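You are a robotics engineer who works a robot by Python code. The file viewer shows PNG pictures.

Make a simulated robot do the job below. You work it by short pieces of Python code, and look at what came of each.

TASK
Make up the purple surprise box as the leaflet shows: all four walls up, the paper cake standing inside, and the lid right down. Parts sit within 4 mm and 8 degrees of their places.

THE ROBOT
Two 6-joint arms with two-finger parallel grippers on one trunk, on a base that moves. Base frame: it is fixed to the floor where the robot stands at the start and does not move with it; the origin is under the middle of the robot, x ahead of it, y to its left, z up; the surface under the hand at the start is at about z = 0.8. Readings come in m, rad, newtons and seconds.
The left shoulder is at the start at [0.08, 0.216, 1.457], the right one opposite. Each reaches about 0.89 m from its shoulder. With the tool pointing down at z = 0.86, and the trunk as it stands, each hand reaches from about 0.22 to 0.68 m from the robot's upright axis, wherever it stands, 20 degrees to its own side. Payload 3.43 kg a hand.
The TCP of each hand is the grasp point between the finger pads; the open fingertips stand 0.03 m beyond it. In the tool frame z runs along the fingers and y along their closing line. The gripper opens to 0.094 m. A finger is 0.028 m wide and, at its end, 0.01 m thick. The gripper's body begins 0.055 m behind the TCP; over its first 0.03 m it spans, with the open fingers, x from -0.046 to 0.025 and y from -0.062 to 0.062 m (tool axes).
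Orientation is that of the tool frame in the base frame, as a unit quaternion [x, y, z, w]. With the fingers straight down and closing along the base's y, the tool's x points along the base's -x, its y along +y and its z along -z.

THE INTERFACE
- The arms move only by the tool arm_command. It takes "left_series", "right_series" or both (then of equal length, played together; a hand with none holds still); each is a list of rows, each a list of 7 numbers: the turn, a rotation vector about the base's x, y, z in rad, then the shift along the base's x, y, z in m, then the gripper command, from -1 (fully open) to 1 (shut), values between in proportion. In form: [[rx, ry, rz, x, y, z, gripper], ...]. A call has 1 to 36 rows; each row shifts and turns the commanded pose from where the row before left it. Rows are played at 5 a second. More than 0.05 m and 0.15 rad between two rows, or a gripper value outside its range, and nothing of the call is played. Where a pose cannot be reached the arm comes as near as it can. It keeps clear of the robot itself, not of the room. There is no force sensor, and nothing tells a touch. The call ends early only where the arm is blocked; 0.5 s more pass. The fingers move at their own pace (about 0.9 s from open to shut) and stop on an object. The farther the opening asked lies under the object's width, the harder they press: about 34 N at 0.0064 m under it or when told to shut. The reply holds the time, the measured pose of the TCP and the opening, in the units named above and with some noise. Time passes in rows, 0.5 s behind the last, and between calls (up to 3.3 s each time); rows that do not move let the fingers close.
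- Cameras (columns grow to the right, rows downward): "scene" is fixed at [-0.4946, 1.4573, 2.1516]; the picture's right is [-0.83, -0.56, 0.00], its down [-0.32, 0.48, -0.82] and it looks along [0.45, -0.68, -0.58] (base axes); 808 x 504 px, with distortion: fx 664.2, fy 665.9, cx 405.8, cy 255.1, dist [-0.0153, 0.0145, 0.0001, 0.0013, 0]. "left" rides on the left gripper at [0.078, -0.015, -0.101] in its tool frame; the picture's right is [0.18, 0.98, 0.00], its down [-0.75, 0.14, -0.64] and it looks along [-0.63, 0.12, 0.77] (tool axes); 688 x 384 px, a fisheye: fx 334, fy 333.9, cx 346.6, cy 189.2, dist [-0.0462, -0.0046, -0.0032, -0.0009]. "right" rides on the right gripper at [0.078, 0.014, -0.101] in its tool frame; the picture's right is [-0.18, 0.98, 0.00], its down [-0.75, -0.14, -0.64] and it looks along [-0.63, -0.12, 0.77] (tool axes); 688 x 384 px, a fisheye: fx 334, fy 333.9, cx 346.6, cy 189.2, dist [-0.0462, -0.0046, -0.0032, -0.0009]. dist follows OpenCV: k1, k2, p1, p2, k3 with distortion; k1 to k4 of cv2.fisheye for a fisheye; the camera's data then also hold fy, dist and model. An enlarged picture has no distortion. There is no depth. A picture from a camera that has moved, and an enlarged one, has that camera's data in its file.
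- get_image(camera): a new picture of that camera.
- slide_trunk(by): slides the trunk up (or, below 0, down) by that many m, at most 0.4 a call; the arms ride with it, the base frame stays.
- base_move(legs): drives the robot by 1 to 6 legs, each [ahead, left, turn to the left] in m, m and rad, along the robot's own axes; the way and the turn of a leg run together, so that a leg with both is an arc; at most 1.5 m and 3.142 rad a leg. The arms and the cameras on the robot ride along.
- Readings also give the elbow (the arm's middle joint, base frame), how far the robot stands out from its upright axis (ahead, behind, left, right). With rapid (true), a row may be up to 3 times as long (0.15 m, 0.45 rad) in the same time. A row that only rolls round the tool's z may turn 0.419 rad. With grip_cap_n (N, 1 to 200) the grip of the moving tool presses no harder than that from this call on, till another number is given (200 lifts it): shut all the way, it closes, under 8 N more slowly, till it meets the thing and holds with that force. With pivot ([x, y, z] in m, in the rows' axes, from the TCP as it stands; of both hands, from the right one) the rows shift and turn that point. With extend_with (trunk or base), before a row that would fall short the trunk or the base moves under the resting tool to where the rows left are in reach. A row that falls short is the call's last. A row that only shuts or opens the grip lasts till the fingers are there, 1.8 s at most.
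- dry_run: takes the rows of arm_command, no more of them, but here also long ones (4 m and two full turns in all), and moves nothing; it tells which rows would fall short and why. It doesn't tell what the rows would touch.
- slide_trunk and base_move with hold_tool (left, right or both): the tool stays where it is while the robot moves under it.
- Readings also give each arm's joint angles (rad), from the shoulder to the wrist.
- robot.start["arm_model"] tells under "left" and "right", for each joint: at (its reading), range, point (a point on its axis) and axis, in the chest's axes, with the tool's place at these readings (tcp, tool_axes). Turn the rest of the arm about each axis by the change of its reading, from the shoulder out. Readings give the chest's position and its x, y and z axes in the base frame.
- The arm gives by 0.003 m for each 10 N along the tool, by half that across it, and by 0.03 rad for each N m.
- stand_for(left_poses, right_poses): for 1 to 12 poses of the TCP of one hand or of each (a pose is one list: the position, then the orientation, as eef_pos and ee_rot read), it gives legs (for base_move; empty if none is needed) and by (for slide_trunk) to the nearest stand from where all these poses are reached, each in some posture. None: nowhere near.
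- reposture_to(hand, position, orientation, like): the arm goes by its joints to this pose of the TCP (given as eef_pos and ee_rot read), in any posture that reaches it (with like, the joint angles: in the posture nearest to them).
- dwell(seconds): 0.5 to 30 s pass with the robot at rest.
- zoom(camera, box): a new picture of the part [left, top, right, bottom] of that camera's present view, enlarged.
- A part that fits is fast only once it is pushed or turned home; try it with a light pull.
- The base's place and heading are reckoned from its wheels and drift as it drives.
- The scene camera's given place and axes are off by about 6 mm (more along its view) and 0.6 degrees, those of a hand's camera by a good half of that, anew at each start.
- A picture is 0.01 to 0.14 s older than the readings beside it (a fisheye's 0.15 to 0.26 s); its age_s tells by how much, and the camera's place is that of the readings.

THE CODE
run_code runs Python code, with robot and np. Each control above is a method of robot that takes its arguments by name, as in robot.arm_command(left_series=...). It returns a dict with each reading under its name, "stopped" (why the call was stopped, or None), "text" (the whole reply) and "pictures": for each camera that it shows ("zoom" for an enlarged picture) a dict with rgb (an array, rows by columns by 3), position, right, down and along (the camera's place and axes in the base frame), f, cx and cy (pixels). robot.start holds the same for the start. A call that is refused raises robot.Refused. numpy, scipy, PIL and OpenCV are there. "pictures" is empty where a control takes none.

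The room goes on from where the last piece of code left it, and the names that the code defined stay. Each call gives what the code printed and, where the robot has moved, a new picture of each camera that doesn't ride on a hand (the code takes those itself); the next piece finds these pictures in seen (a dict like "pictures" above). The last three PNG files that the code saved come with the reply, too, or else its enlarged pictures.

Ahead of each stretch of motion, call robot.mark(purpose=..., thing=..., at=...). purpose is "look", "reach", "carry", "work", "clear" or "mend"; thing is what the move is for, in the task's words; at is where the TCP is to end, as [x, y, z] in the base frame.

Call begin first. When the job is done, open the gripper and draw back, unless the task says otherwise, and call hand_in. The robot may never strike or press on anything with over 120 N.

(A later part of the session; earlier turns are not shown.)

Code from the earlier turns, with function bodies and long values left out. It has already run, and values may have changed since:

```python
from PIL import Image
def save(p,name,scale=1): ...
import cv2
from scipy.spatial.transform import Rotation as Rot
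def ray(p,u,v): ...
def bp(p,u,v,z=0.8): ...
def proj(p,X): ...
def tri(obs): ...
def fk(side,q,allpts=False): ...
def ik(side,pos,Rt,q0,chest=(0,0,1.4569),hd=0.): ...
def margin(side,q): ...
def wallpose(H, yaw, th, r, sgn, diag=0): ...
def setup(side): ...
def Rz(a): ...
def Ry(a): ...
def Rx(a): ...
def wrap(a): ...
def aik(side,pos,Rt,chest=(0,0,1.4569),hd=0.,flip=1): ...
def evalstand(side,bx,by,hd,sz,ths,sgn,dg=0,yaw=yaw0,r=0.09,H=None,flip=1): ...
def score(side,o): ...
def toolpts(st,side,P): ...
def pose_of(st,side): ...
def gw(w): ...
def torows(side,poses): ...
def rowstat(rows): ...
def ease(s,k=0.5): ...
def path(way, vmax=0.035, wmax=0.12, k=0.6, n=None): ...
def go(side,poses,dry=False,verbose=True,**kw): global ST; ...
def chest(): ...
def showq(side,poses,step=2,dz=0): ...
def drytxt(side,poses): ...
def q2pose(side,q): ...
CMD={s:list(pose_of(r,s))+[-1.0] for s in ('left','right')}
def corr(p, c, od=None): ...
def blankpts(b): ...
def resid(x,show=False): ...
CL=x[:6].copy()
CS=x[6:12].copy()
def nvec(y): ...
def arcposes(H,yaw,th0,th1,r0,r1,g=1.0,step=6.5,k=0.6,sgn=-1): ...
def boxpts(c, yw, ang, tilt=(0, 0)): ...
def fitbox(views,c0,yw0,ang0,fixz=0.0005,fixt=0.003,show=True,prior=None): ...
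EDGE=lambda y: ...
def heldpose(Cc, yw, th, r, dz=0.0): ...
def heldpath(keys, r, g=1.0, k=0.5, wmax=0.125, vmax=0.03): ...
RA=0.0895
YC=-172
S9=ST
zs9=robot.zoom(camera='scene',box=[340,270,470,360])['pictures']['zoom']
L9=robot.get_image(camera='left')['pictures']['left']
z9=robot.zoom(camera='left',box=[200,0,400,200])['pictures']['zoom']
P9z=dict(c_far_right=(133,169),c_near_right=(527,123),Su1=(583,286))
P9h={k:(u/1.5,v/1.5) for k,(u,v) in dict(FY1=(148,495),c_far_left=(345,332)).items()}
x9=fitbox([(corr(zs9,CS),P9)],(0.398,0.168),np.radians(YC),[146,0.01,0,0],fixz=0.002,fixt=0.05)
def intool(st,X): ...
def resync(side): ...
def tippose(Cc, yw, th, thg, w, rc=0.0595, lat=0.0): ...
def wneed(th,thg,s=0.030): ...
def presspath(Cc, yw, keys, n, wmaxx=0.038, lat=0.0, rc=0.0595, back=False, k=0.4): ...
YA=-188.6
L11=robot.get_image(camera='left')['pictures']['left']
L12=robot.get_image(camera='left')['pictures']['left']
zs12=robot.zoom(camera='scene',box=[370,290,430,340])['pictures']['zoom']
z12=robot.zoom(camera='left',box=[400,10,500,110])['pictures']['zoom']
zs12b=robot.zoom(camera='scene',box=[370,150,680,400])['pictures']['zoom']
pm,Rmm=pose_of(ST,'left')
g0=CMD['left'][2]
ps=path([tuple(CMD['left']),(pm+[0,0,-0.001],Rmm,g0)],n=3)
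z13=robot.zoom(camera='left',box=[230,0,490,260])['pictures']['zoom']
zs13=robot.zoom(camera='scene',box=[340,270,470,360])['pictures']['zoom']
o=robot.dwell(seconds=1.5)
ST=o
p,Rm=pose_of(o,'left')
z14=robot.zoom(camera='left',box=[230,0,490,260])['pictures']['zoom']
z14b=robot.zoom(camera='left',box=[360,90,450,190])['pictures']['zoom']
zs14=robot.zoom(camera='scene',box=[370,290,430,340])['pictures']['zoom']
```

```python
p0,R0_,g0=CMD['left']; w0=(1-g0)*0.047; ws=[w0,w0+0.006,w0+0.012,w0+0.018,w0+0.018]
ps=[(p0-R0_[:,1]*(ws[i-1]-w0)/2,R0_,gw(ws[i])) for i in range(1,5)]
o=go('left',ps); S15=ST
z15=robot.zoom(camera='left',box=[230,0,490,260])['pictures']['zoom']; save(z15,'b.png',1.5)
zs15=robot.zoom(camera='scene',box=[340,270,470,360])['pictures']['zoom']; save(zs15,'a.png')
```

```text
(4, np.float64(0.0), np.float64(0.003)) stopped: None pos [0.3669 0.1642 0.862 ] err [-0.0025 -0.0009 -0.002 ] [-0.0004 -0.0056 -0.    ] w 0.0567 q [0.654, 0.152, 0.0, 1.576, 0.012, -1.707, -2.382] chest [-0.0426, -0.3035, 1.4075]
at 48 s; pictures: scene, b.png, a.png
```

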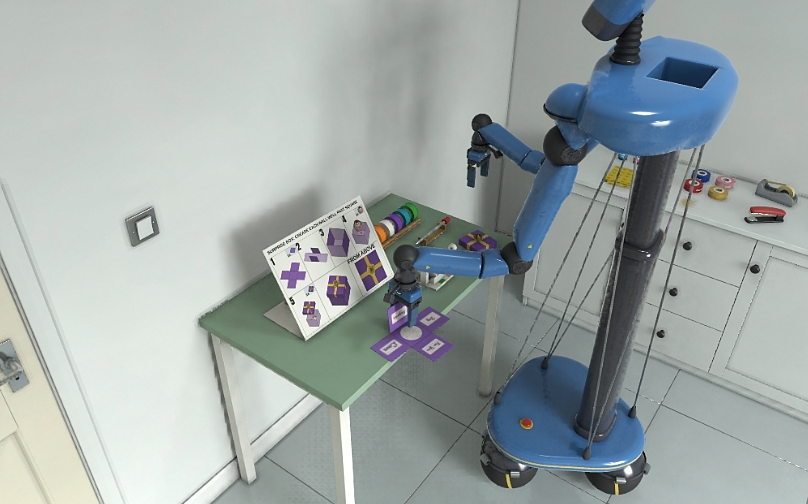

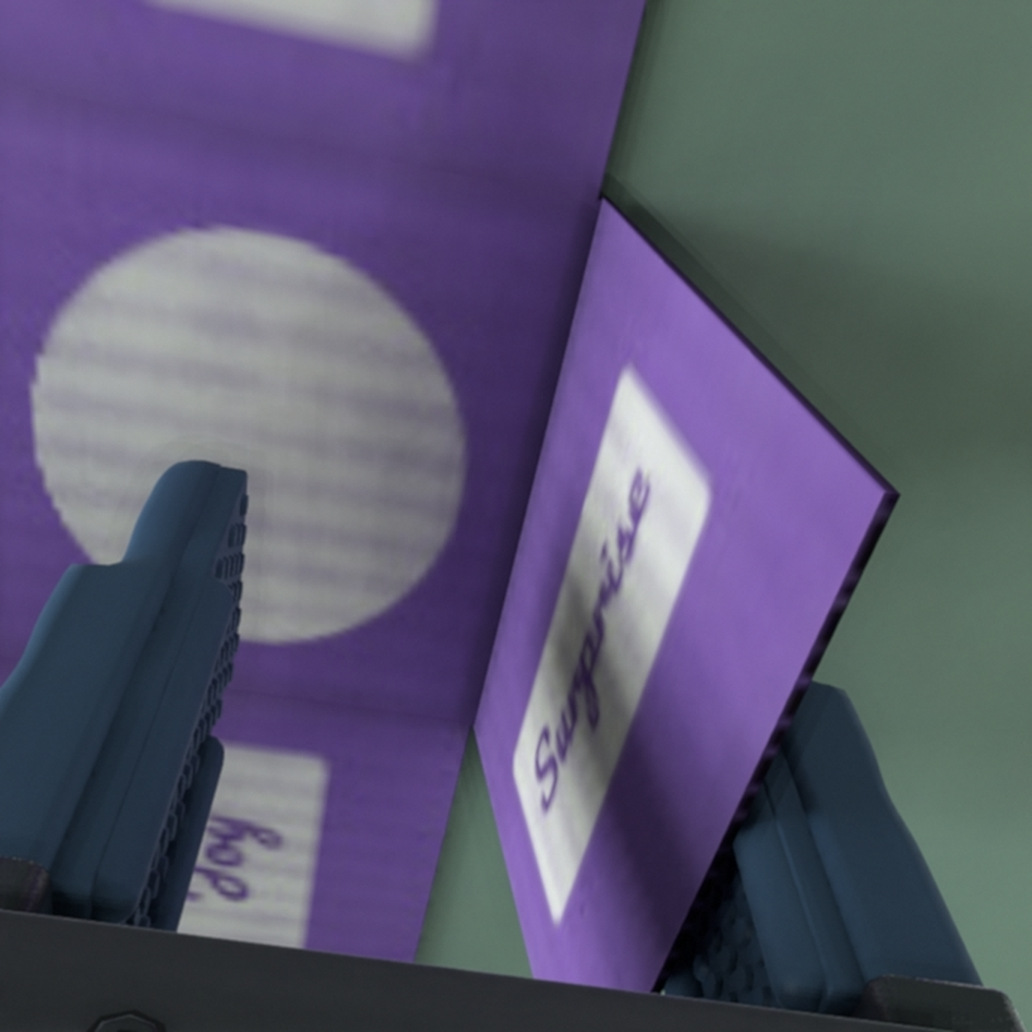

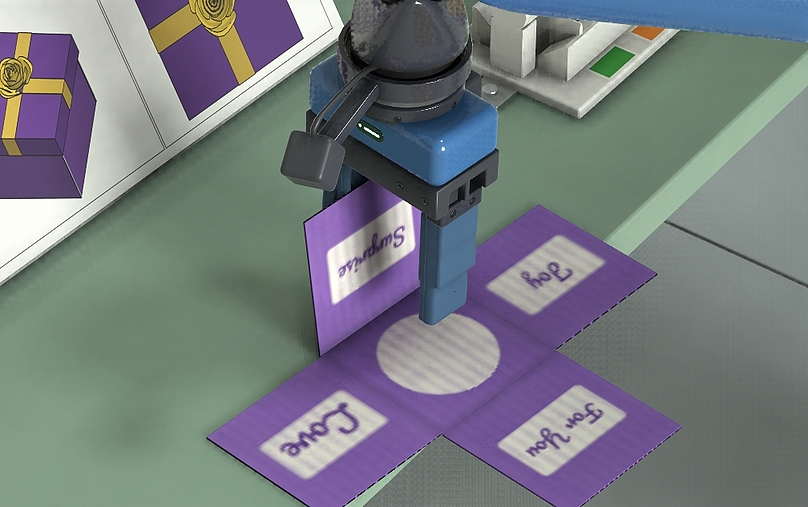

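```python
P15=dict(Lo2=(206,438),c_far_right=(442,434),FY1=(683,427),c_far_left=(556,348),Jo2=(658,273),Jo1=(540,204),c_near_right=(320,357),Su1=(304,221))
P15z={k:(u/1.5,v/1.5) for k,(u,v) in dict(c_near_right=(602,197),Su1=(889,492),c_near_left=(473,727)).items()}
fitbox([(corr(zs15,CS),P15)],(0.335,0.17),np.radians(YA),[87,0.01,0,0],fixt=0.01)
x15=fitbox([(corr(zs15,CS),P15),(corr(z15,CL),P15z)],(0.335,0.17),np.radians(YA),[87,0.01,0,0],fixt=0.01)
x15h=fitbox([(corr(z15,CL),P15z)],x15[:2],x15[3],[87,0,0,0])
B=boxpts(x15[:3],x15[3],np.degrees(x15[4:8]),x15[8:10])
print({k:intool(S15,B[k]) for k in ('Su1','c_near_right','Su2','c_near_left')})
B=boxpts(x15h[:3],x15h[3],np.degrees(x15h[4:8]),x15h[8:10])
print({k:intool(S15,B[k]) for k in ('Su1','c_near_right','Su2','c_near_left')})
z=robot.zoom(camera='scene',box=[370,290,470,375])['pictures']['zoom']; save(z,'a.png',1.3)
L15=robot.get_image(camera='left')['pictures']['left']; save(L15,'l.png',1.5)
```

```text
{'Lo2': ((-0.3), (-0.0)), 'c_far_right': ((-0.1), (-0.5)), 'FY1': ((-0.3), (-0.0)), 'c_far_left': ((-0.3), (1.1)), 'Jo2': ((0.8), (-0.3)), 'Jo1': ((-0.9), (-0.3)), 'c_near_right': ((1.0), (-0.1)), 'Su1': ((-0.1), (0.1))}
centre [0.3378 0.17   0.8011] yaw -189.05 walls Su FY Jo Lo [82.4 -0.6 -0.  -0. ] tilt [-0.02 -0.07]
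{'Lo2': ((1.4), (1.9)), 'c_far_right': ((1.9), (1.1)), 'FY1': ((2.1), (0.1)), 'c_far_left': ((1.9), (2.5)), 'Jo2': ((3.4), (0.5)), 'Jo1': ((1.6), (1.0)), 'c_near_right': ((3.0), (2.0)), 'Su1': ((5.4), (4.0))}
{'c_near_right': ((4.1), (-2.4)), 'Su1': ((1.1), (0.6)), 'c_near_left': ((3.0), (2.0))}
centre [0.3356 0.1713 0.8019] yaw -189.14 walls Su FY Jo Lo [84.5 -0.2  0.1  0.2] tilt [ 0.08 -0.39]
{'c_near_right': ((0.1), (-1.6)), 'Su1': ((-0.1), (0.7)), 'c_near_left': ((0.1), (1.0))}
centre [0.3349 0.171  0.8008] yaw -189.22 walls Su FY Jo Lo [83.5  0.  -0.  -0. ] tilt [ 0.11 -0.03]
{'Su1': array([ 0.048 ,  0.0219, -0.027 ]), 'c_near_right': array([0.0472, 0.0109, 0.0611]), 'Su2': array([-0.0434,  0.0216, -0.0278]), 'c_near_left': array([-0.0442,  0.0106,  0.0602])}
{'Su1': array([ 0.0476,  0.0223, -0.026 ]), 'c_near_right': array([0.0468, 0.0103, 0.0619]), 'Su2': array([-0.0438,  0.0218, -0.0269]), 'c_near_left': array([-0.0446,  0.0098,  0.0611])}
at 48 s; pictures: a.png, l.png
```

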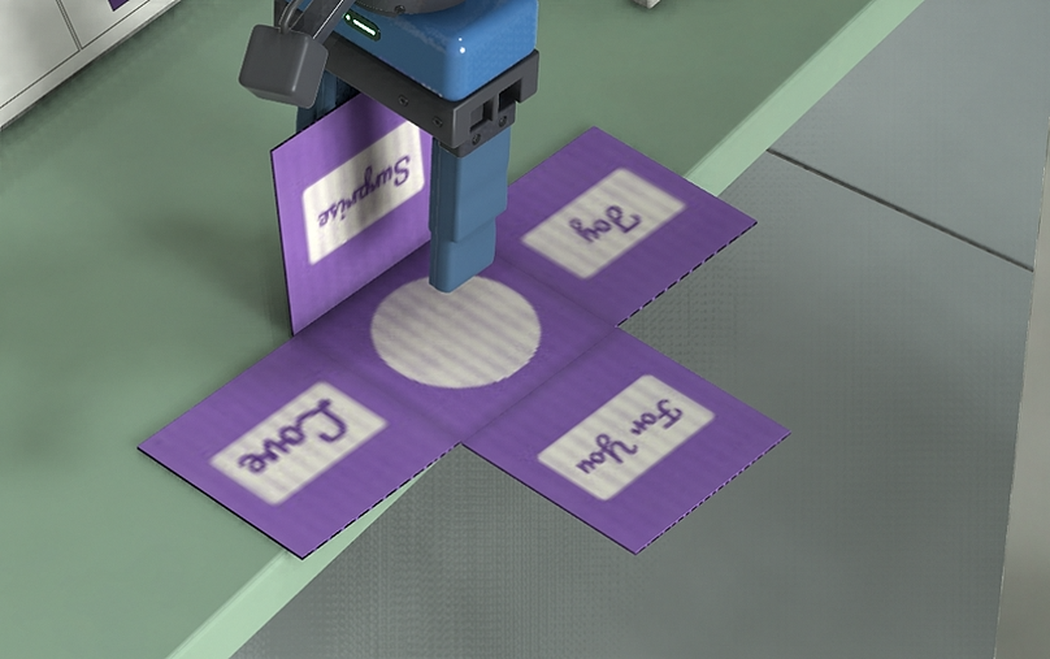

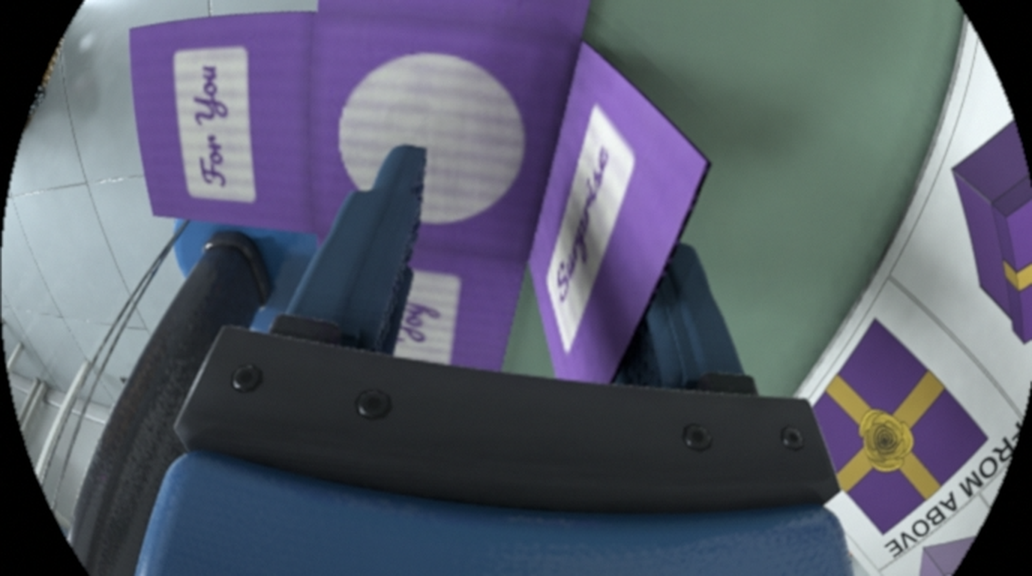

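```python
CA0=np.array([0.3355,0.171]); Y0=-189.1
tgt=heldpose(CA0,np.radians(Y0),84,RA); tgt=(tgt[0]+[0.001,0.0005,0.001],tgt[1])
robot.mark(purpose='mend',thing='first wall of the purple surprise box (grip it and draw the blank back from the edge)',at=[float(x) for x in tgt[0]])
grab=path([tuple(CMD['left']),(*tgt,gw(0.03))],n=4)+[(*tgt,1.0)]
o=go('left',grab); assert o['left_gripper_width']<0.008 and not o['stopped']
CA=np.array([0.403,0.165]); YA=-188.5
sw=heldpath([(*CA0,Y0,84,0.001),(0.395,0.166,YA,92,0.0015),(*CA,YA,115,0.0008),(*CA,YA,143,0.0005)],RA,vmax=0.014)
print(drytxt('left',sw))
robot.mark(purpose='work',thing='first wall of the purple surprise box (crease well past square and hold)',at=[float(x) for x in sw[-1][0]])
o=go('left',sw); S16=ST
z16=robot.zoom(camera='left',box=[200,0,400,200])['pictures']['zoom']
for i in range(3):
    o=robot.dwell(seconds=1.0); ST=o
    p,Rm=pose_of(o,'left'); print(o['clock'],p-CMD['left'][0],Rot.from_matrix(Rm@CMD['left'][1].T).as_rotvec(),o['left_gripper_width'],o['chest position'],o['left_joint angles'])
S17=ST
zs17=robot.zoom(camera='scene',box=[340,270,470,360])['pictures']['zoom']; save(zs17,'a.png')
z17=robot.zoom(camera='left',box=[200,0,400,200])['pictures']['zoom']; save(z17,'b.png'); save(z16,'c.png')
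```

```text
(5, np.float64(0.037), np.float64(0.0104)) stopped: None pos [0.3886 0.1624 0.8938] err [-0.0016 -0.0005  0.0031] [ 0.0015 -0.0012 -0.    ] w 0.0003 q [0.581, 0.26, 0.0, 1.524, -0.073, -1.859, -2.33] chest [-0.0428, -0.304, 1.4075]
every row is in reach
(15, np.float64(0.137), np.float64(0.011)) stopped: None pos [0.3758 0.1694 0.8627] err [-0.001   0.0005  0.0076] [ 0.0019 -0.0062  0.0008] w 0.0003 q [1.009, -0.051, 0.0, 1.552, 0.909, -1.199, -2.944] chest [-0.0451, -0.3061, 1.4081]
54.6 [-0.001   0.0005  0.0077] [ 0.0013 -0.0055  0.0022] 0.0003 [-0.045, -0.3061, 1.408] [1.007, -0.051, 0.0, 1.553, 0.906, -1.201, -2.943]
55.6 [-0.001   0.0005  0.0077] [ 0.0013 -0.0055  0.0022] 0.0003 [-0.045, -0.3061, 1.408] [1.007, -0.051, 0.0, 1.553, 0.906, -1.201, -2.941]
56.6 [-0.0011  0.0006  0.0078] [ 0.0015 -0.003   0.0021] 0.0003 [-0.045, -0.3061, 1.408] [1.007, -0.052, 0.0, 1.555, 0.906, -1.201, -2.941]
at 57 s; pictures: scene, a.png, b.png, c.png
```

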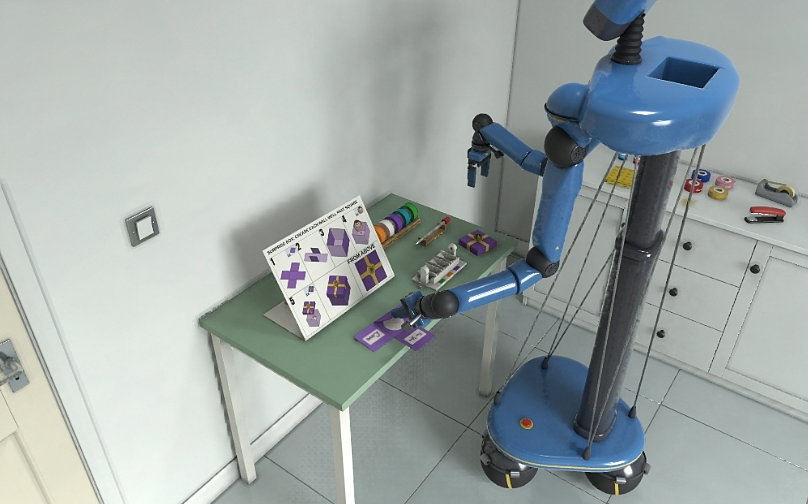

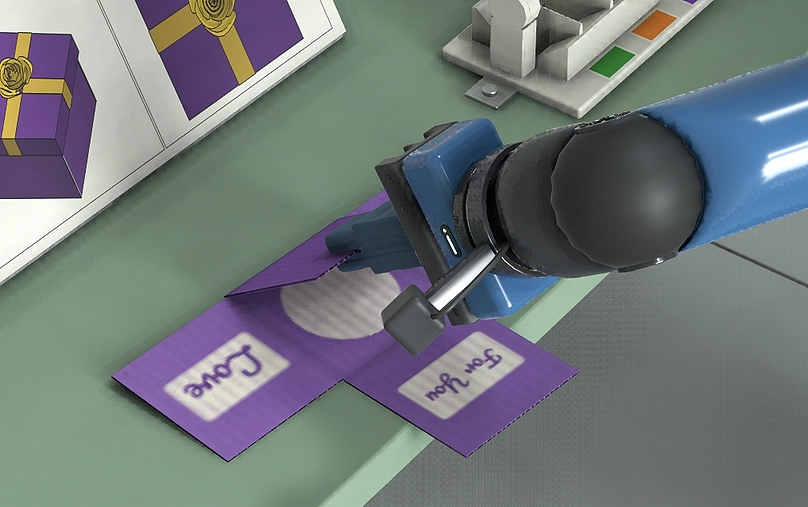

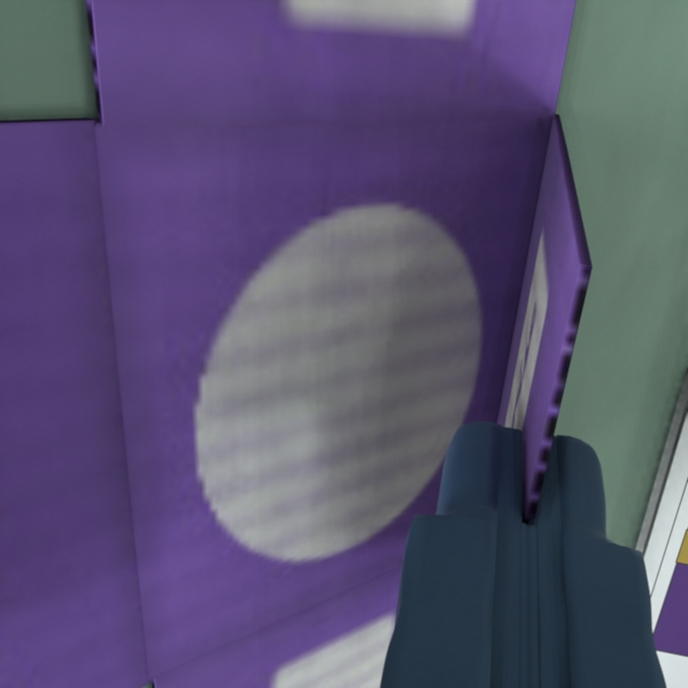

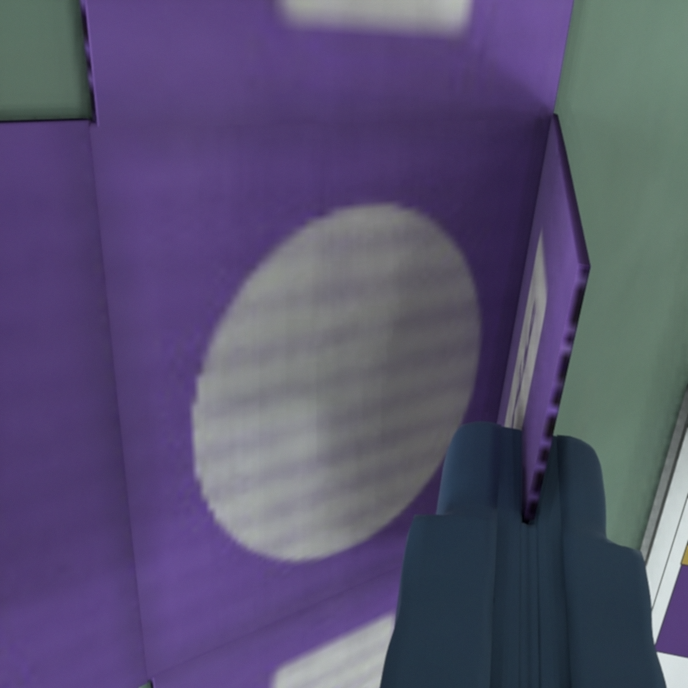

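```python
P17=dict(Lo2=(111,376),Lo1=(228,461),c_far_right=(343,379),FY2=(466,456),FY1=(579,371),c_near_right=(224,296),Su1=(319,276))
P17z=dict(c_far_right=(99,122),c_near_right=(553,116),Su1=(585,266),c_far_left=(151,682))
fitbox([(corr(zs17,CS),P17)],CA,np.radians(YA),[140,0.01,0,0],fixz=0.003,fixt=0.05)
x17=fitbox([(corr(zs17,CS),P17),(corr(z17,CL),P17z)],CA,np.radians(YA),[140,0.01,0,0],fixz=0.004,fixt=0.05)
x17h=fitbox([(corr(z17,CL),P17z)],CA,np.radians(YA),[140,0,0,0],fixz=0.004,fixt=0.05)
B=boxpts(x17h[:3],x17h[3],np.degrees(x17h[4:8]),x17h[8:10])
print({k:intool(S17,B[k]) for k in ('Su1','c_near_right','Su2','c_near_left')})
back=heldpath([(*CA,YA,143,0.0005),(*CA,YA,90,0.001)],RA)
robot.mark(purpose='work',thing='first wall of the purple surprise box (ease back upright)',at=[float(x) for x in back[-1][0]])
o=go('left',back); S18a=ST
z18a=robot.zoom(camera='left',box=[180,0,440,260])['pictures']['zoom']; save(z18a,'c.png',1.5)
o=go('left',[(back[-1][0],back[-1][1],gw(0.045))]); S18=ST
zs18=robot.zoom(camera='scene',box=[340,270,470,360])['pictures']['zoom']; save(zs18,'a.png')
z18=robot.zoom(camera='left',box=[180,0,440,260])['pictures']['zoom']; save(z18,'b.png',1.5)
```

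```text
{'Lo2': ((-0.6), (-0.9)), 'Lo1': ((0.5), (-0.1)), 'c_far_right': ((-0.5), (-0.4)), 'FY2': ((0.7), (0.2)), 'FY1': ((-0.2), (-0.2)), 'c_near_right': ((1.1), (0.9)), 'Su1': ((-1.0), (0.5))}
centre [0.4075 0.1621 0.8014] yaw -188.4 walls Su FY Jo Lo [137.9   3.9   0.   -0.1] tilt [-0.44  4.13]
{'Lo2': ((-0.3), (1.9)), 'Lo1': ((-0.2), (3.0)), 'c_far_right': ((0.3), (3.6)), 'FY2': ((0.6), (0.3)), 'FY1': ((1.4), (-0.3)), 'c_near_right': ((2.6), (4.4)), 'Su1': ((0.0), (6.3))}
{'c_far_right': ((2.3), (-2.3)), 'c_near_right': ((0.3), (1.3)), 'Su1': ((0.7), (2.6)), 'c_far_left': ((1.0), (0.3))}
centre [0.4042 0.165  0.8025] yaw -188.98 walls Su FY Jo Lo [138.7   5.9  -0.    0.4] tilt [-0.12  3.82]
{'c_far_right': ((-0.3), (-1.7)), 'c_near_right': ((-0.8), (0.7)), 'Su1': ((-0.2), (0.9)), 'c_far_left': ((1.6), (0.3))}
centre [0.4043 0.1649 0.8023] yaw -188.83 walls Su FY Jo Lo [138.5  -0.   -0.    0. ] tilt [0.14 3.99]
{'Su1': array([ 0.0457, -0.0012,  0.0046]), 'c_near_right': array([ 0.0449, -0.0023,  0.0933]), 'Su2': array([-0.0457, -0.0013,  0.0038]), 'c_near_left': array([-0.0465, -0.0024,  0.0925])}
(10, np.float64(0.115), np.float64(0.0103)) stopped: None pos [0.4491 0.1566 0.8934] err [ 0.0016 -0.0017  0.0022] [ 0.0015  0.0013 -0.0017] w 0.0002 q [0.534, 0.349, 0.0, 1.398, -0.002, -1.749, -2.257] chest [-0.044, -0.3044, 1.4064]
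(1, np.float64(0.0), np.float64(0.0)) stopped: None pos [0.4476 0.1563 0.8905] err [ 0.0001 -0.002  -0.0007] [ 0.0028 -0.0002  0.0011] w 0.0453 q [0.534, 0.342, 0.0, 1.401, -0.002, -1.74, -2.255] chest [-0.0425, -0.3044, 1.4073]
at 60 s; pictures: scene, c.png, a.png, b.png
```

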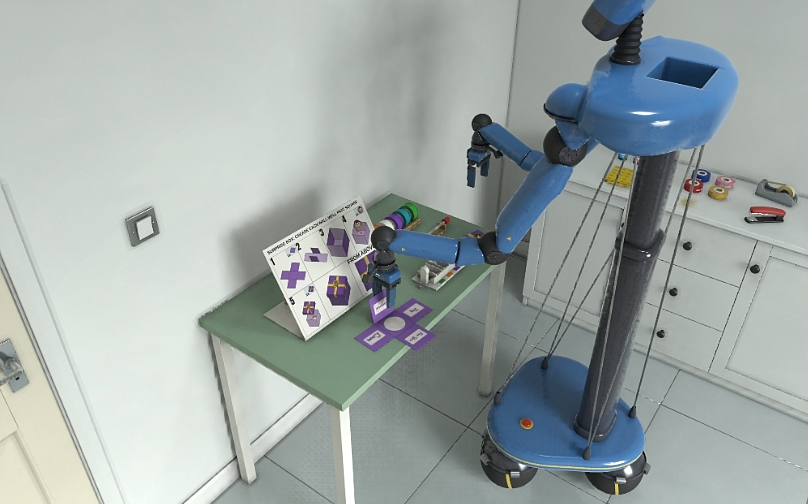

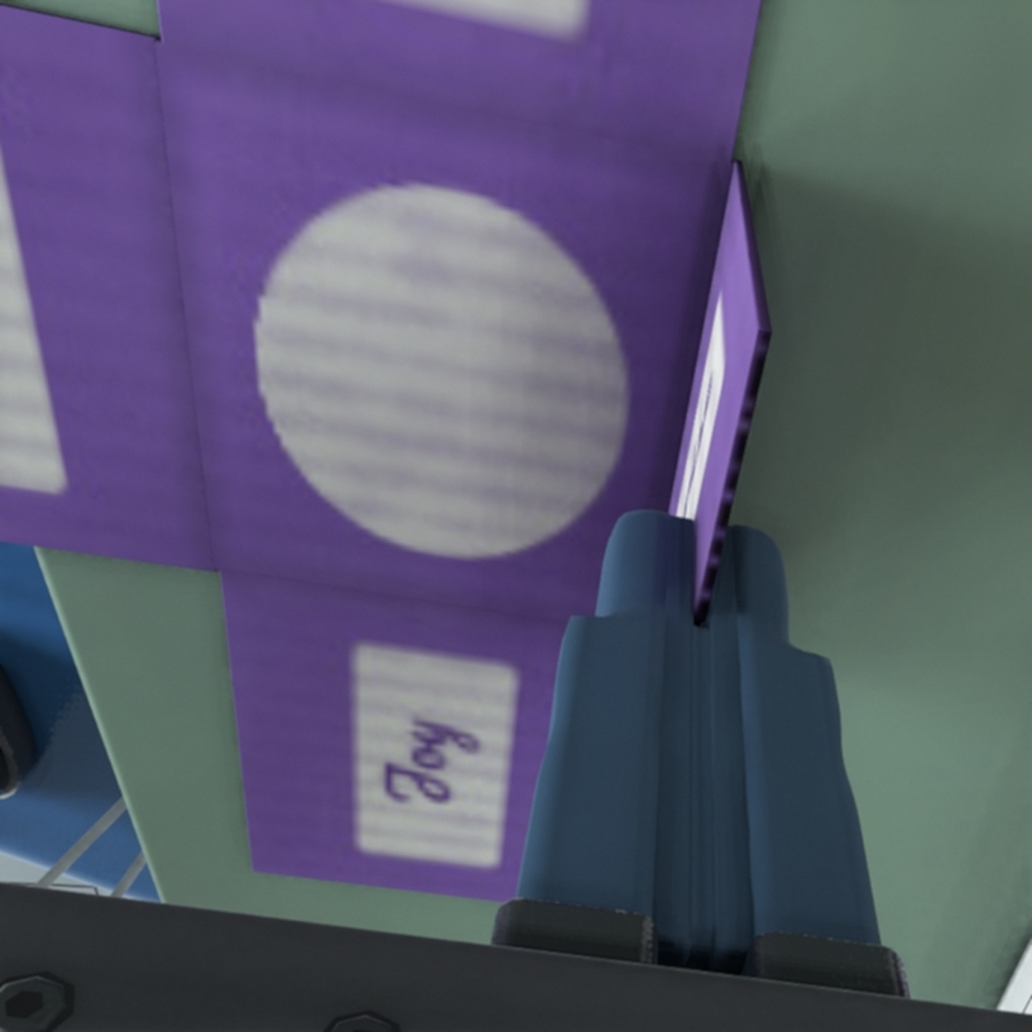

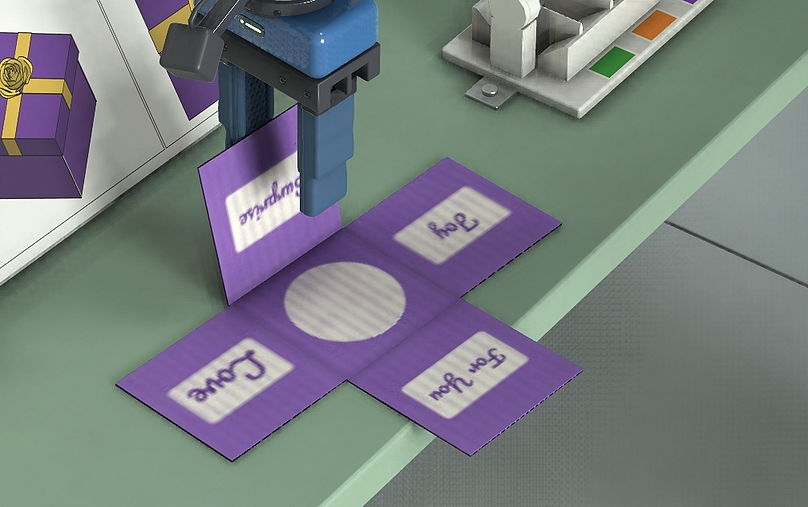

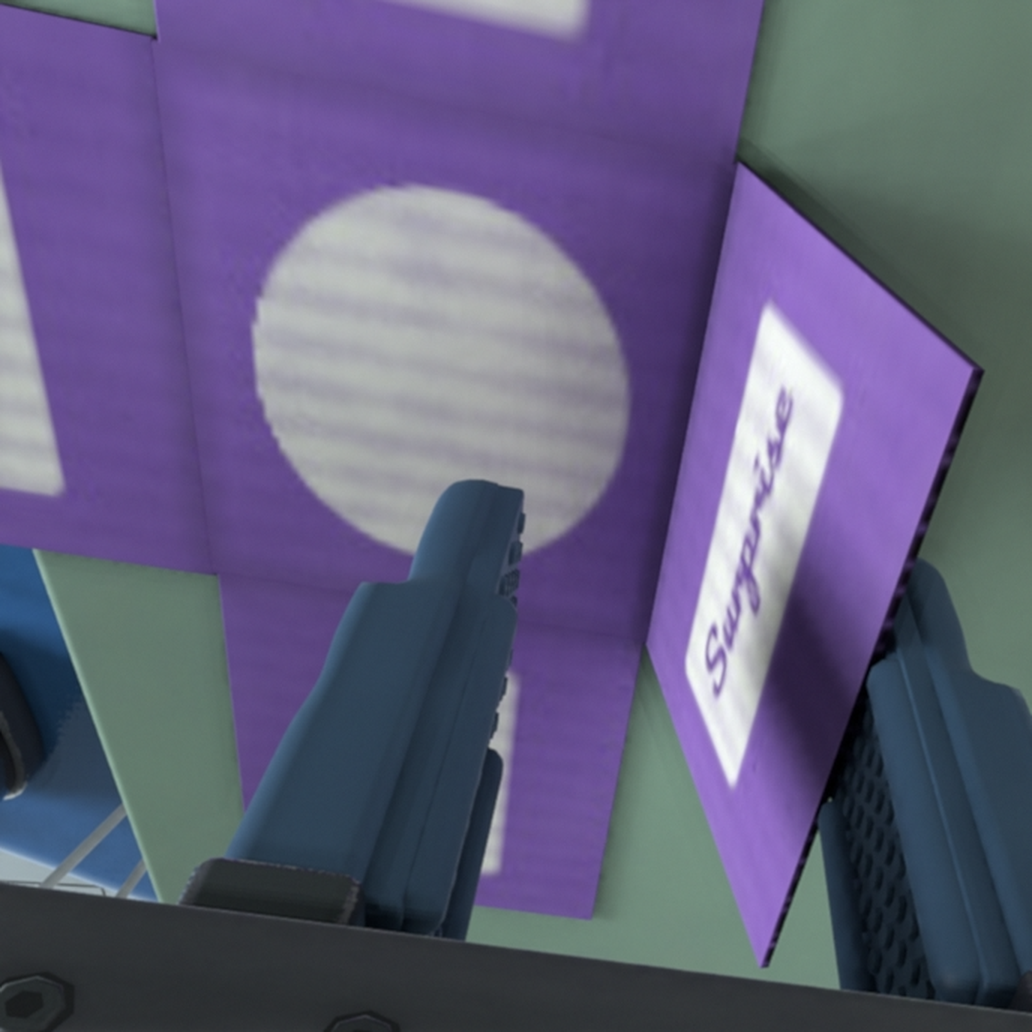

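```python
EDG=[('c_near_left','c_near_right'),('c_near_right','c_far_right'),('c_far_right','c_far_left'),('c_far_left','c_near_left'),('c_near_right','Su1'),('Su1','Su2'),('Su2','c_near_left'),('c_far_right','FY2'),('FY2','FY1'),('FY1','c_far_left'),('c_near_left','Jo1'),('Jo1','Jo2'),('Jo2','c_far_left'),('c_near_right','Lo2'),('Lo2','Lo1'),('Lo1','c_far_right')]
def overlay(p,x,sc=1.5,col=(255,255,0),im=None):
    if im is None: im=cv2.resize(np.ascontiguousarray(p['rgb']).astype(np.uint8),None,fx=sc,fy=sc,interpolation=cv2.INTER_CUBIC)
    B=boxpts(x[:3],x[3],np.degrees(x[4:8]),x[8:10])
    for a,b in EDG:
        X=np.linspace(B[a],B[b],12); 
        if ((X-p['position'])@p['along']).min()<0.01: continue
        uv=(proj(p,X)+0.5)*sc-0.5; cv2.polylines(im,[np.round(uv*16).astype(np.int32)],False,col,1,cv2.LINE_AA,4)
    return im
x9h=fitbox([(corr(z9,CL),P9z),(corr(L9,CL),P9h)],(0.398,0.168),np.radians(YC),[146,0.01,0,0],fixz=0.004,fixt=0.05)
B=boxpts(x9h[:3],x9h[3],np.degrees(x9h[4:8]),x9h[8:10]); print({k:intool(S9,B[k]) for k in ('Su1','c_near_right')})
Image.fromarray(overlay(corr(zs9,CS),x9)).save('a.png')
P18=dict(Lo2=(115,384),Lo1=(232,461),c_far_right=(347,380),FY2=(470,456),FY1=(583,371),c_far_left=(461,296),Jo2=(562,224),Jo1=(446,157),c_near_right=(228,306),Su1=(197,167))
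P18z={k:(u/1.5,v/1.5) for k,(u,v) in dict(c_far_right=(156,39),c_near_right=(737,161),Su1=(974,369),Su2=(762,967),c_near_left=(646,645),Jo1=(592,918),c_far_left=(218,574)).items()}
x18h=fitbox([(corr(z18,CL),P18z)],(0.404,0.165),np.radians(YA),[77,0,0,0],fixz=0.002)
x18s=fitbox([(corr(zs18,CS),P18)],(0.404,0.165),np.radians(YA),[77,0,0,0])
B=boxpts(x18h[:3],x18h[3],np.degrees(x18h[4:8]),x18h[8:10]); print({k:intool(S18,B[k]) for k in ('Su1','c_near_right')})
zz=robot.zoom(camera='scene',box=[365,282,400,312])['pictures']['zoom']; save(zz,'b.png')
zz=robot.zoom(camera='left',box=[370,110,450,230])['pictures']['zoom']; save(zz,'c.png')
```

```text
{'c_far_right': ((-0.1), (-0.0)), 'c_near_right': ((-0.0), (0.1)), 'Su1': ((-0.0), (0.1))}
{'FY1': ((-0.7), (0.5)), 'c_far_left': ((1.0), (-0.8))}
centre [0.3928 0.1652 0.7988] yaw -172.28 walls Su FY Jo Lo [145.9   0.3   0.    0. ] tilt [ 0.57 -0.01]
{'Su1': array([ 0.0446, -0.0046, -0.0014]), 'c_near_right': array([ 0.0439, -0.0099,  0.0871])}
{'c_far_right': ((1.1), (-0.5)), 'c_near_right': ((-1.2), (-0.3)), 'Su1': ((0.2), (0.1)), 'Su2': ((-0.3), (1.4)), 'c_near_left': ((-0.9), (-1.6)), 'Jo1': ((0.7), (-0.1)), 'c_far_left': ((0.1), (0.9))}
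centre [0.4004 0.1643 0.7996] yaw -188.73 walls Su FY Jo Lo [76.4 -0.   0.  -0. ] tilt [ 0.03 -0.03]
{'Lo2': ((-1.0), (0.5)), 'Lo1': ((-0.1), (0.9)), 'c_far_right': ((-0.6), (-0.8)), 'FY2': ((0.6), (0.7)), 'FY1': ((0.3), (-0.5)), 'c_far_left': ((-1.2), (1.2)), 'Jo2': ((0.6), (-1.0)), 'Jo1': ((0.2), (-0.2)), 'c_near_right': ((0.9), (-0.2)), 'Su1': ((0.3), (-0.8))}
centre [0.4039 0.1635 0.801 ] yaw -188.55 walls Su FY Jo Lo [76.   0.  -0.1  0.1] tilt [-0.06 -0.02]
{'Su1': array([0.0463, 0.0174, 0.0049]), 'c_near_right': array([ 0.0462, -0.0035,  0.0911])}
at 60 s; pictures: a.png, b.png, c.png
```

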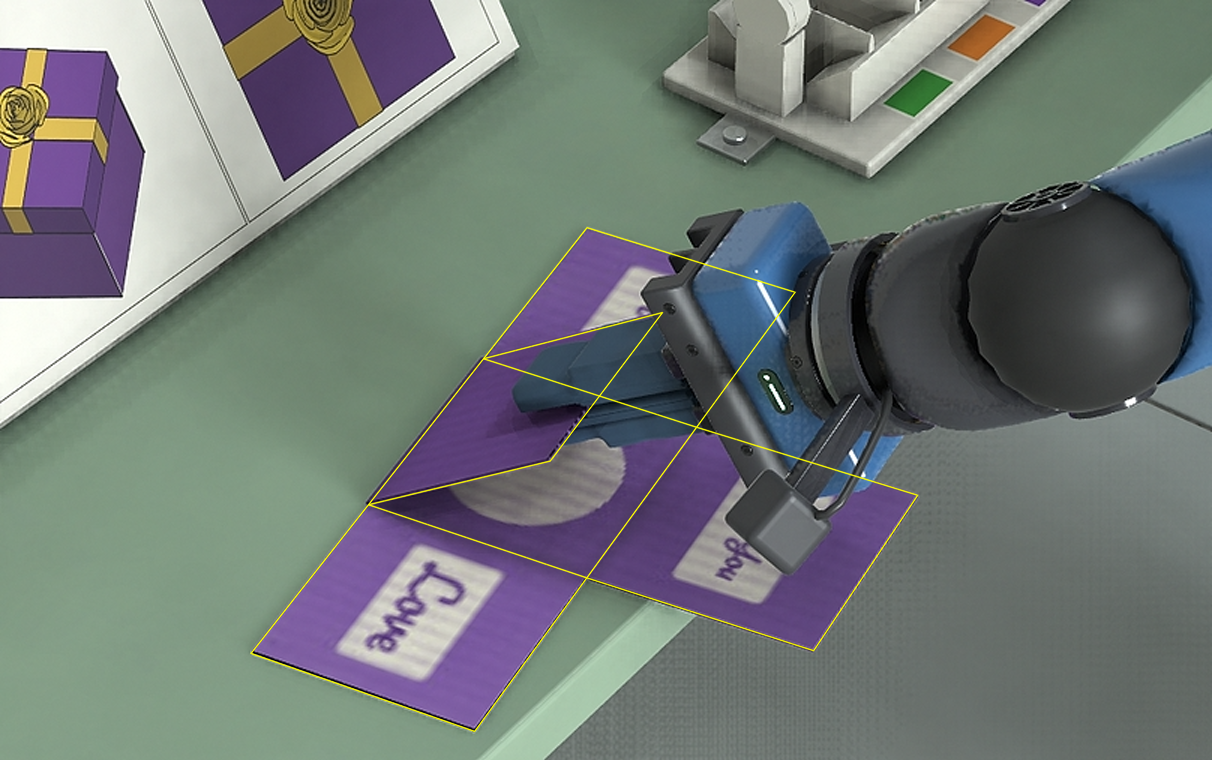

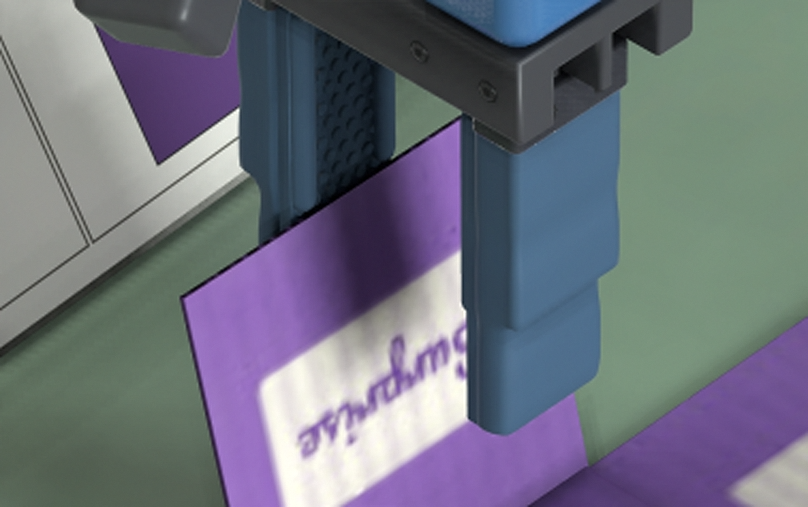

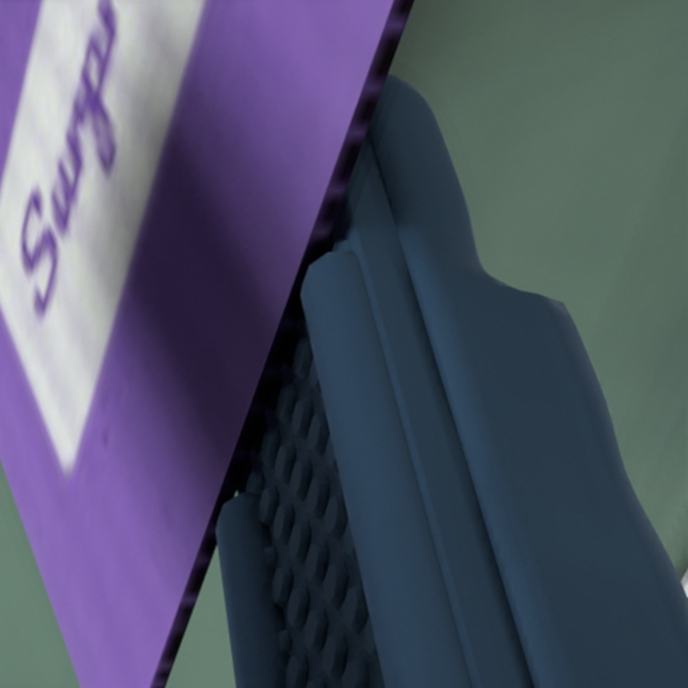

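```python
CA=np.array([0.402,0.164]); YA=-188.6
tgt=heldpose(CA,np.radians(YA),75,0.0875)
robot.mark(purpose='reach',thing='first wall of the purple surprise box (grip anew to crease further)',at=[float(x) for x in tgt[0]])
# swing first, go deeper last, so that the rib does not press on the wall's edge
mid=heldpose(CA,np.radians(YA),80,0.092)
o=go('left',path([tuple(CMD['left']),(*mid,CMD['left'][2]),(*tgt,CMD['left'][2])],n=4)); S19=ST
zs19=robot.zoom(camera='scene',box=[340,270,470,360])['pictures']['zoom']; save(zs19,'a.png')
z19=robot.zoom(camera='left',box=[180,0,440,260])['pictures']['zoom']; save(z19,'b.png',1.5)
```

```text
(4, np.float64(0.08), np.float64(0.0069)) stopped: None pos [0.466  0.1525 0.8843] err [-0.0029 -0.0014 -0.0009] [-0.0011 -0.0014  0.0017] w 0.0453 q [0.447, 0.529, 0.0, 1.066, -0.148, -1.81, -2.187] chest [-0.0423, -0.3044, 1.4073]
at 61 s; pictures: scene, a.png, b.png
```

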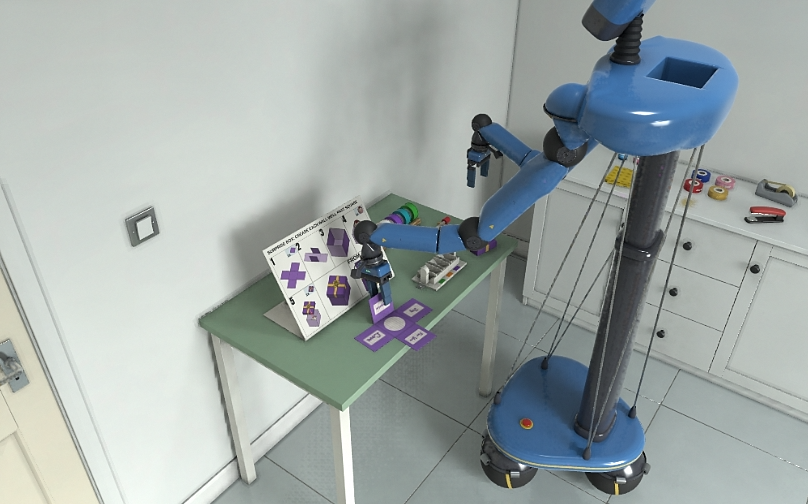

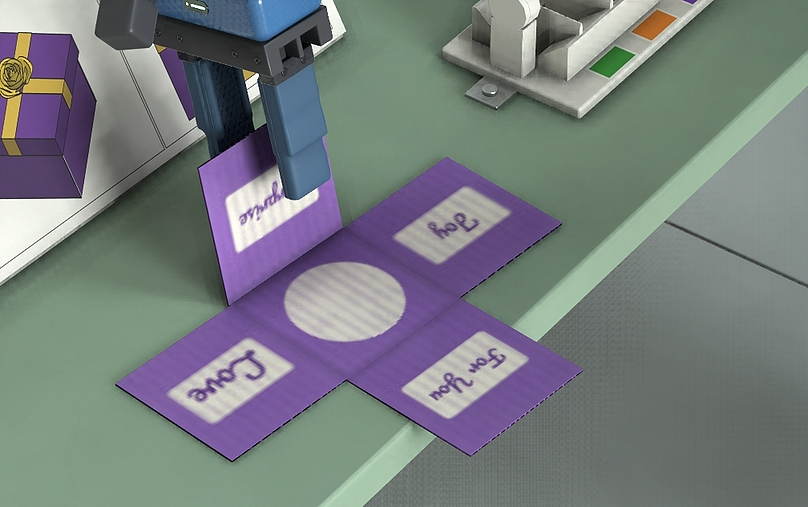

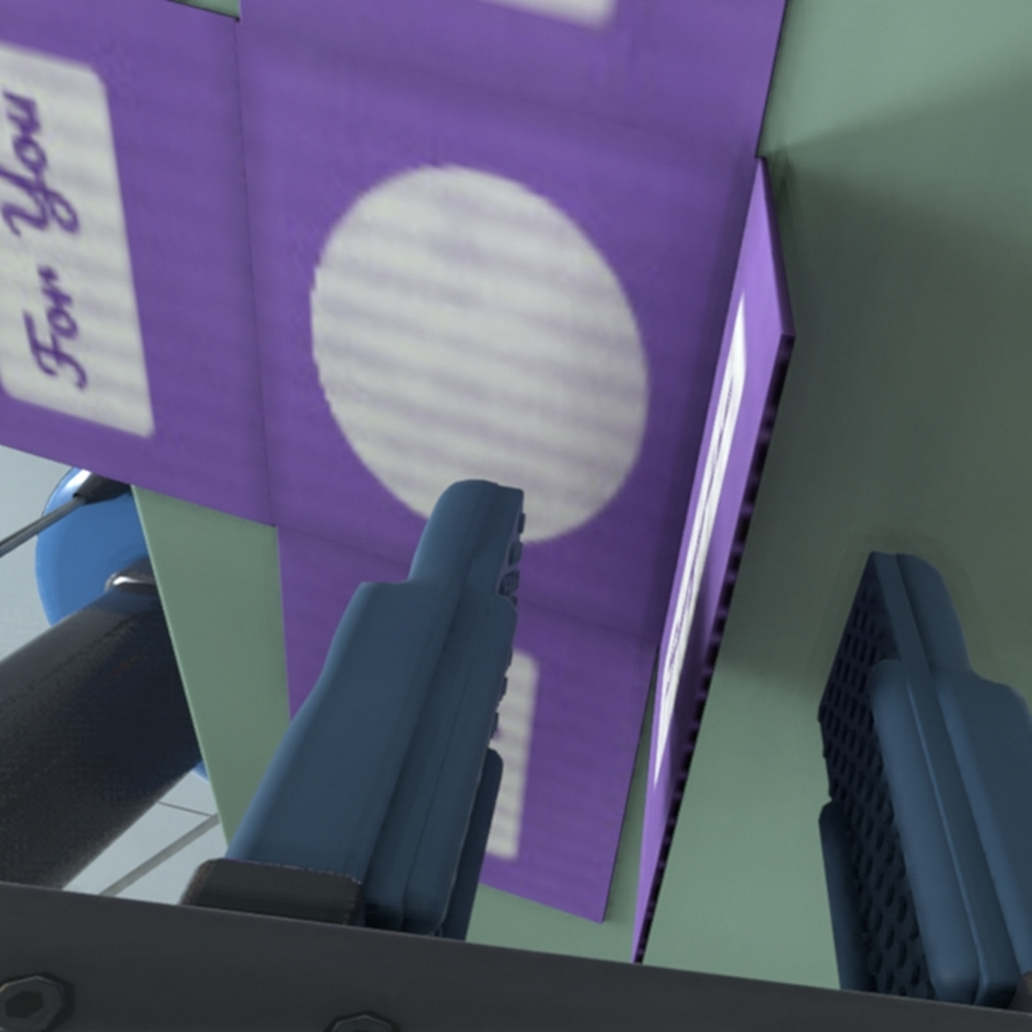

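```python
LW=0.0892   # hinge to top edge
def edgepose(Cc,yw,th,comp=0.0,thg=90,fwd=0.0,L=LW,lat=0.0):
    # shut fingertips' end on the wall's top edge
    n=nvec(yw); up=np.array([0,0,1.]); Hh=np.array([Cc[0],Cc[1],0.8007])-0.045*n
    t=np.radians(th); rad=-n*np.cos(t)+up*np.sin(t)
    _,Rt=wallpose(Hh,yw,np.radians(thg),0.09,-1)
    P=Hh+rad*(L-comp)+up*0.00075*abs(np.cos(t))+n*fwd
    return P-0.03*Rt[:,2]+lat*Rt[:,0],Rt
ya=np.radians(YA)
e0=edgepose(CA,ya,76,-0.004,thg=86); e0=(e0[0]+[0.002,0.001,0.0],e0[1])
robot.mark(purpose='reach',thing='top edge of the first wall of the purple surprise box',at=[float(x) for x in e0[0]])
m1=edgepose(CA,ya,76,-0.007,thg=82)
ps=path([tuple(CMD['left']),(*m1,gw(0.02))],n=4,k=0.3)+[(*e0,1.0),(*e0,1.0)]
print(drytxt('left',ps)); showq('left',ps)
o=go('left',ps); S20=ST
zs20=robot.zoom(camera='scene',box=[355,270,415,320])['pictures']['zoom']; save(zs20,'a.png')
z20=robot.zoom(camera='left',box=[270,10,430,170])['pictures']['zoom']; save(z20,'b.png',1.5)
```

```text
every row is in reach
[0.4699 0.1537 0.8938] tip [0.463  0.1548 0.8646] [ 0.4544  0.5311  0.      1.0912 -0.1369 -1.8141 -2.1968] 0.62
[0.4726 0.1533 0.9153] tip [0.4677 0.1541 0.8858] [ 0.4663  0.4992  0.      1.2202 -0.1003 -1.8544 -2.2101] 0.6
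[0.4729 0.1546 0.9212] tip [0.4708 0.1549 0.8913] [ 0.4907  0.4531  0.      1.3209 -0.0432 -1.8297 -2.2228] 0.583
[0.4729 0.1546 0.9212] tip [0.4708 0.1549 0.8913] [ 0.4907  0.4531  0.      1.3209 -0.0432 -1.8297 -2.2228] 0.583
(6, np.float64(0.07), np.float64(0.0108)) stopped: None pos [0.4719 0.1521 0.9208] err [-0.001  -0.0025 -0.0004] [0.0005 0.001  0.    ] w 0.0 q [0.485, 0.445, 0.0, 1.337, -0.044, -1.836, -2.218] chest [-0.0429, -0.3043, 1.4073]
at 63 s; pictures: scene, a.png, b.png
```

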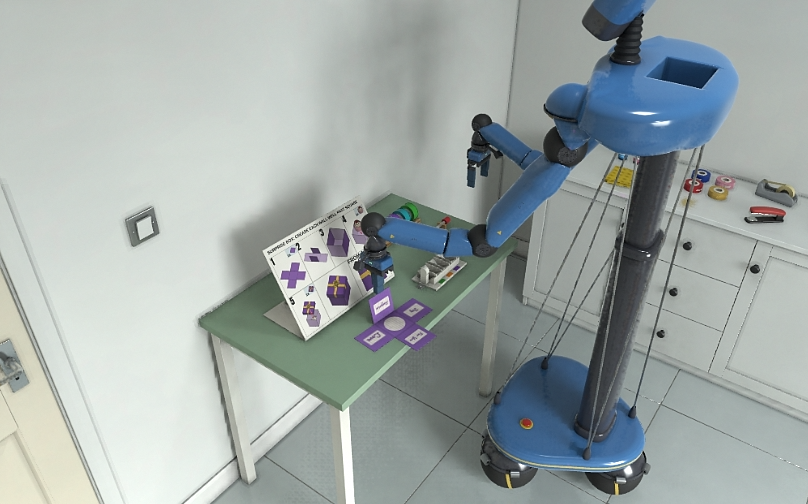

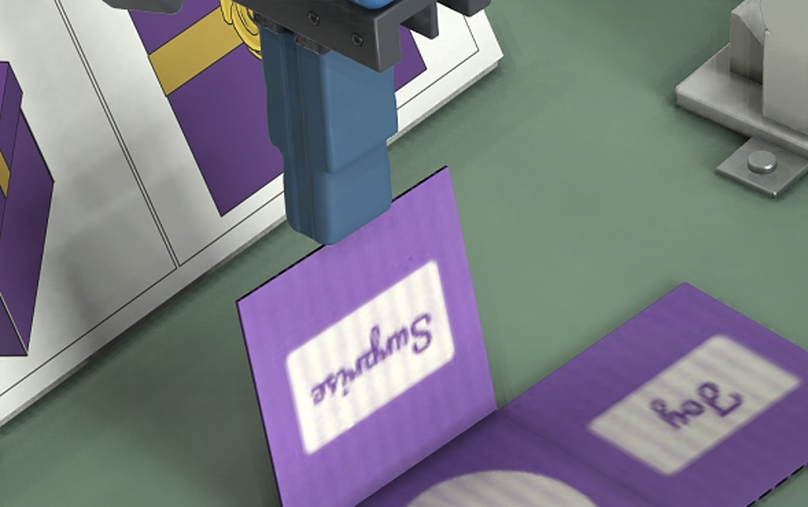

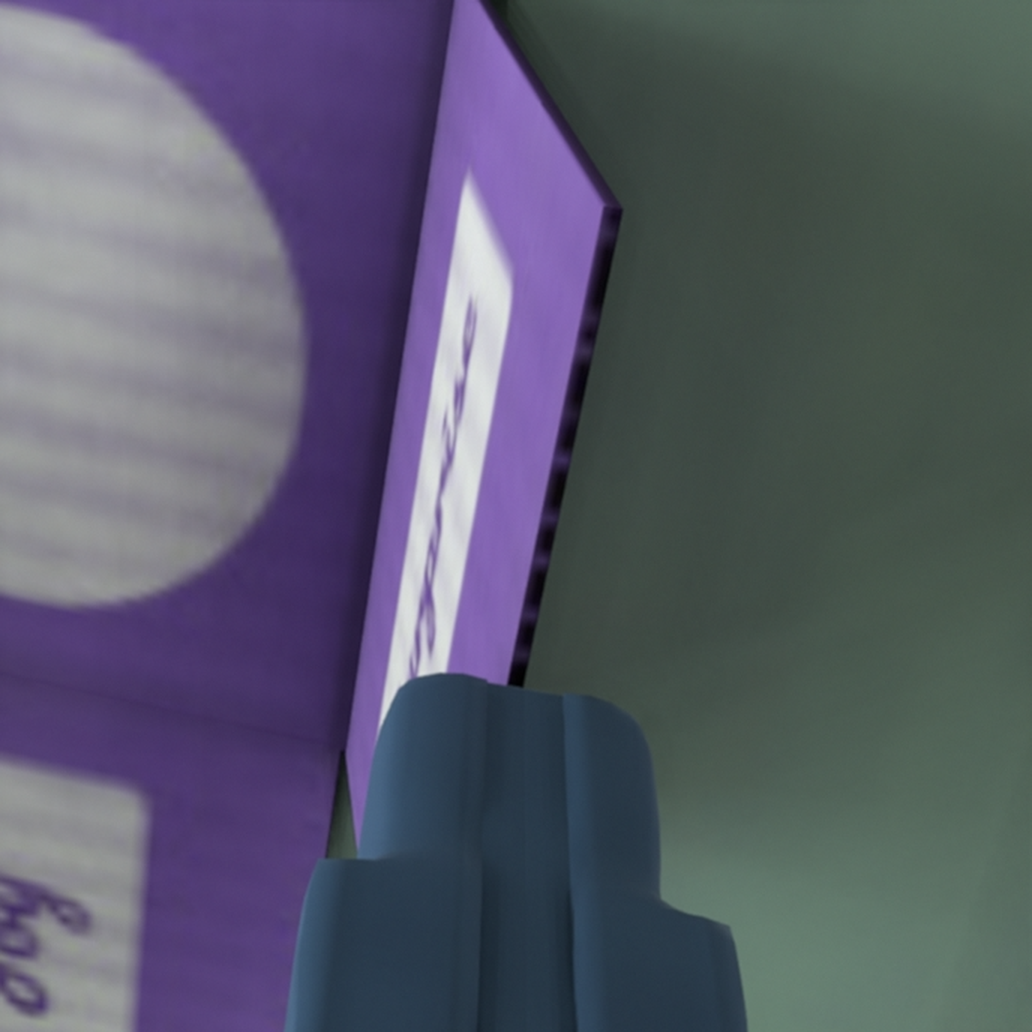

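```python
def edgepath(Cc,yw,ths,comp,thg=None,off=(0,0,0),g=1.0,lat=0.):
    out=[]
    for th in ths:
        p,Rm=edgepose(Cc,yw,th,comp(th),90 if thg is None else thg(th),lat=lat); out.append((p+np.array(off),Rm,g))
    return out
compf=lambda th: np.interp(th,[76,90,115,140,170],[0.0018,0.0032,0.0035,0.003,0.003])
thgf=lambda th: np.interp(th,[76,95],[86,90])
ps=edgepath(CA,ya,[76,79,84,91,98,103,105],compf,thgf,off=(0.001,0.001,0))
robot.mark(purpose='work',thing='first wall of the purple surprise box (roll it down by its top edge)',at=[float(x) for x in edgepose(CA,ya,166,0.003)[0]])
o=go('left',ps); S21=ST
zs21=robot.zoom(camera='scene',box=[340,270,470,360])['pictures']['zoom']; save(zs21,'a.png')
z21=robot.zoom(camera='left',box=[180,0,440,260])['pictures']['zoom']; save(z21,'b.png',1.5)
```

```text
(7, np.float64(0.026), np.float64(0.0113)) stopped: None pos [0.422  0.1605 0.9143] err [-0.0035 -0.0011  0.0005] [-0.0015 -0.0013 -0.0028] w 0.0 q [0.571, 0.298, 0.0, 1.539, 0.002, -1.836, -2.295] chest [-0.043, -0.3046, 1.4073]
at 65 s; pictures: scene, a.png, b.png
```

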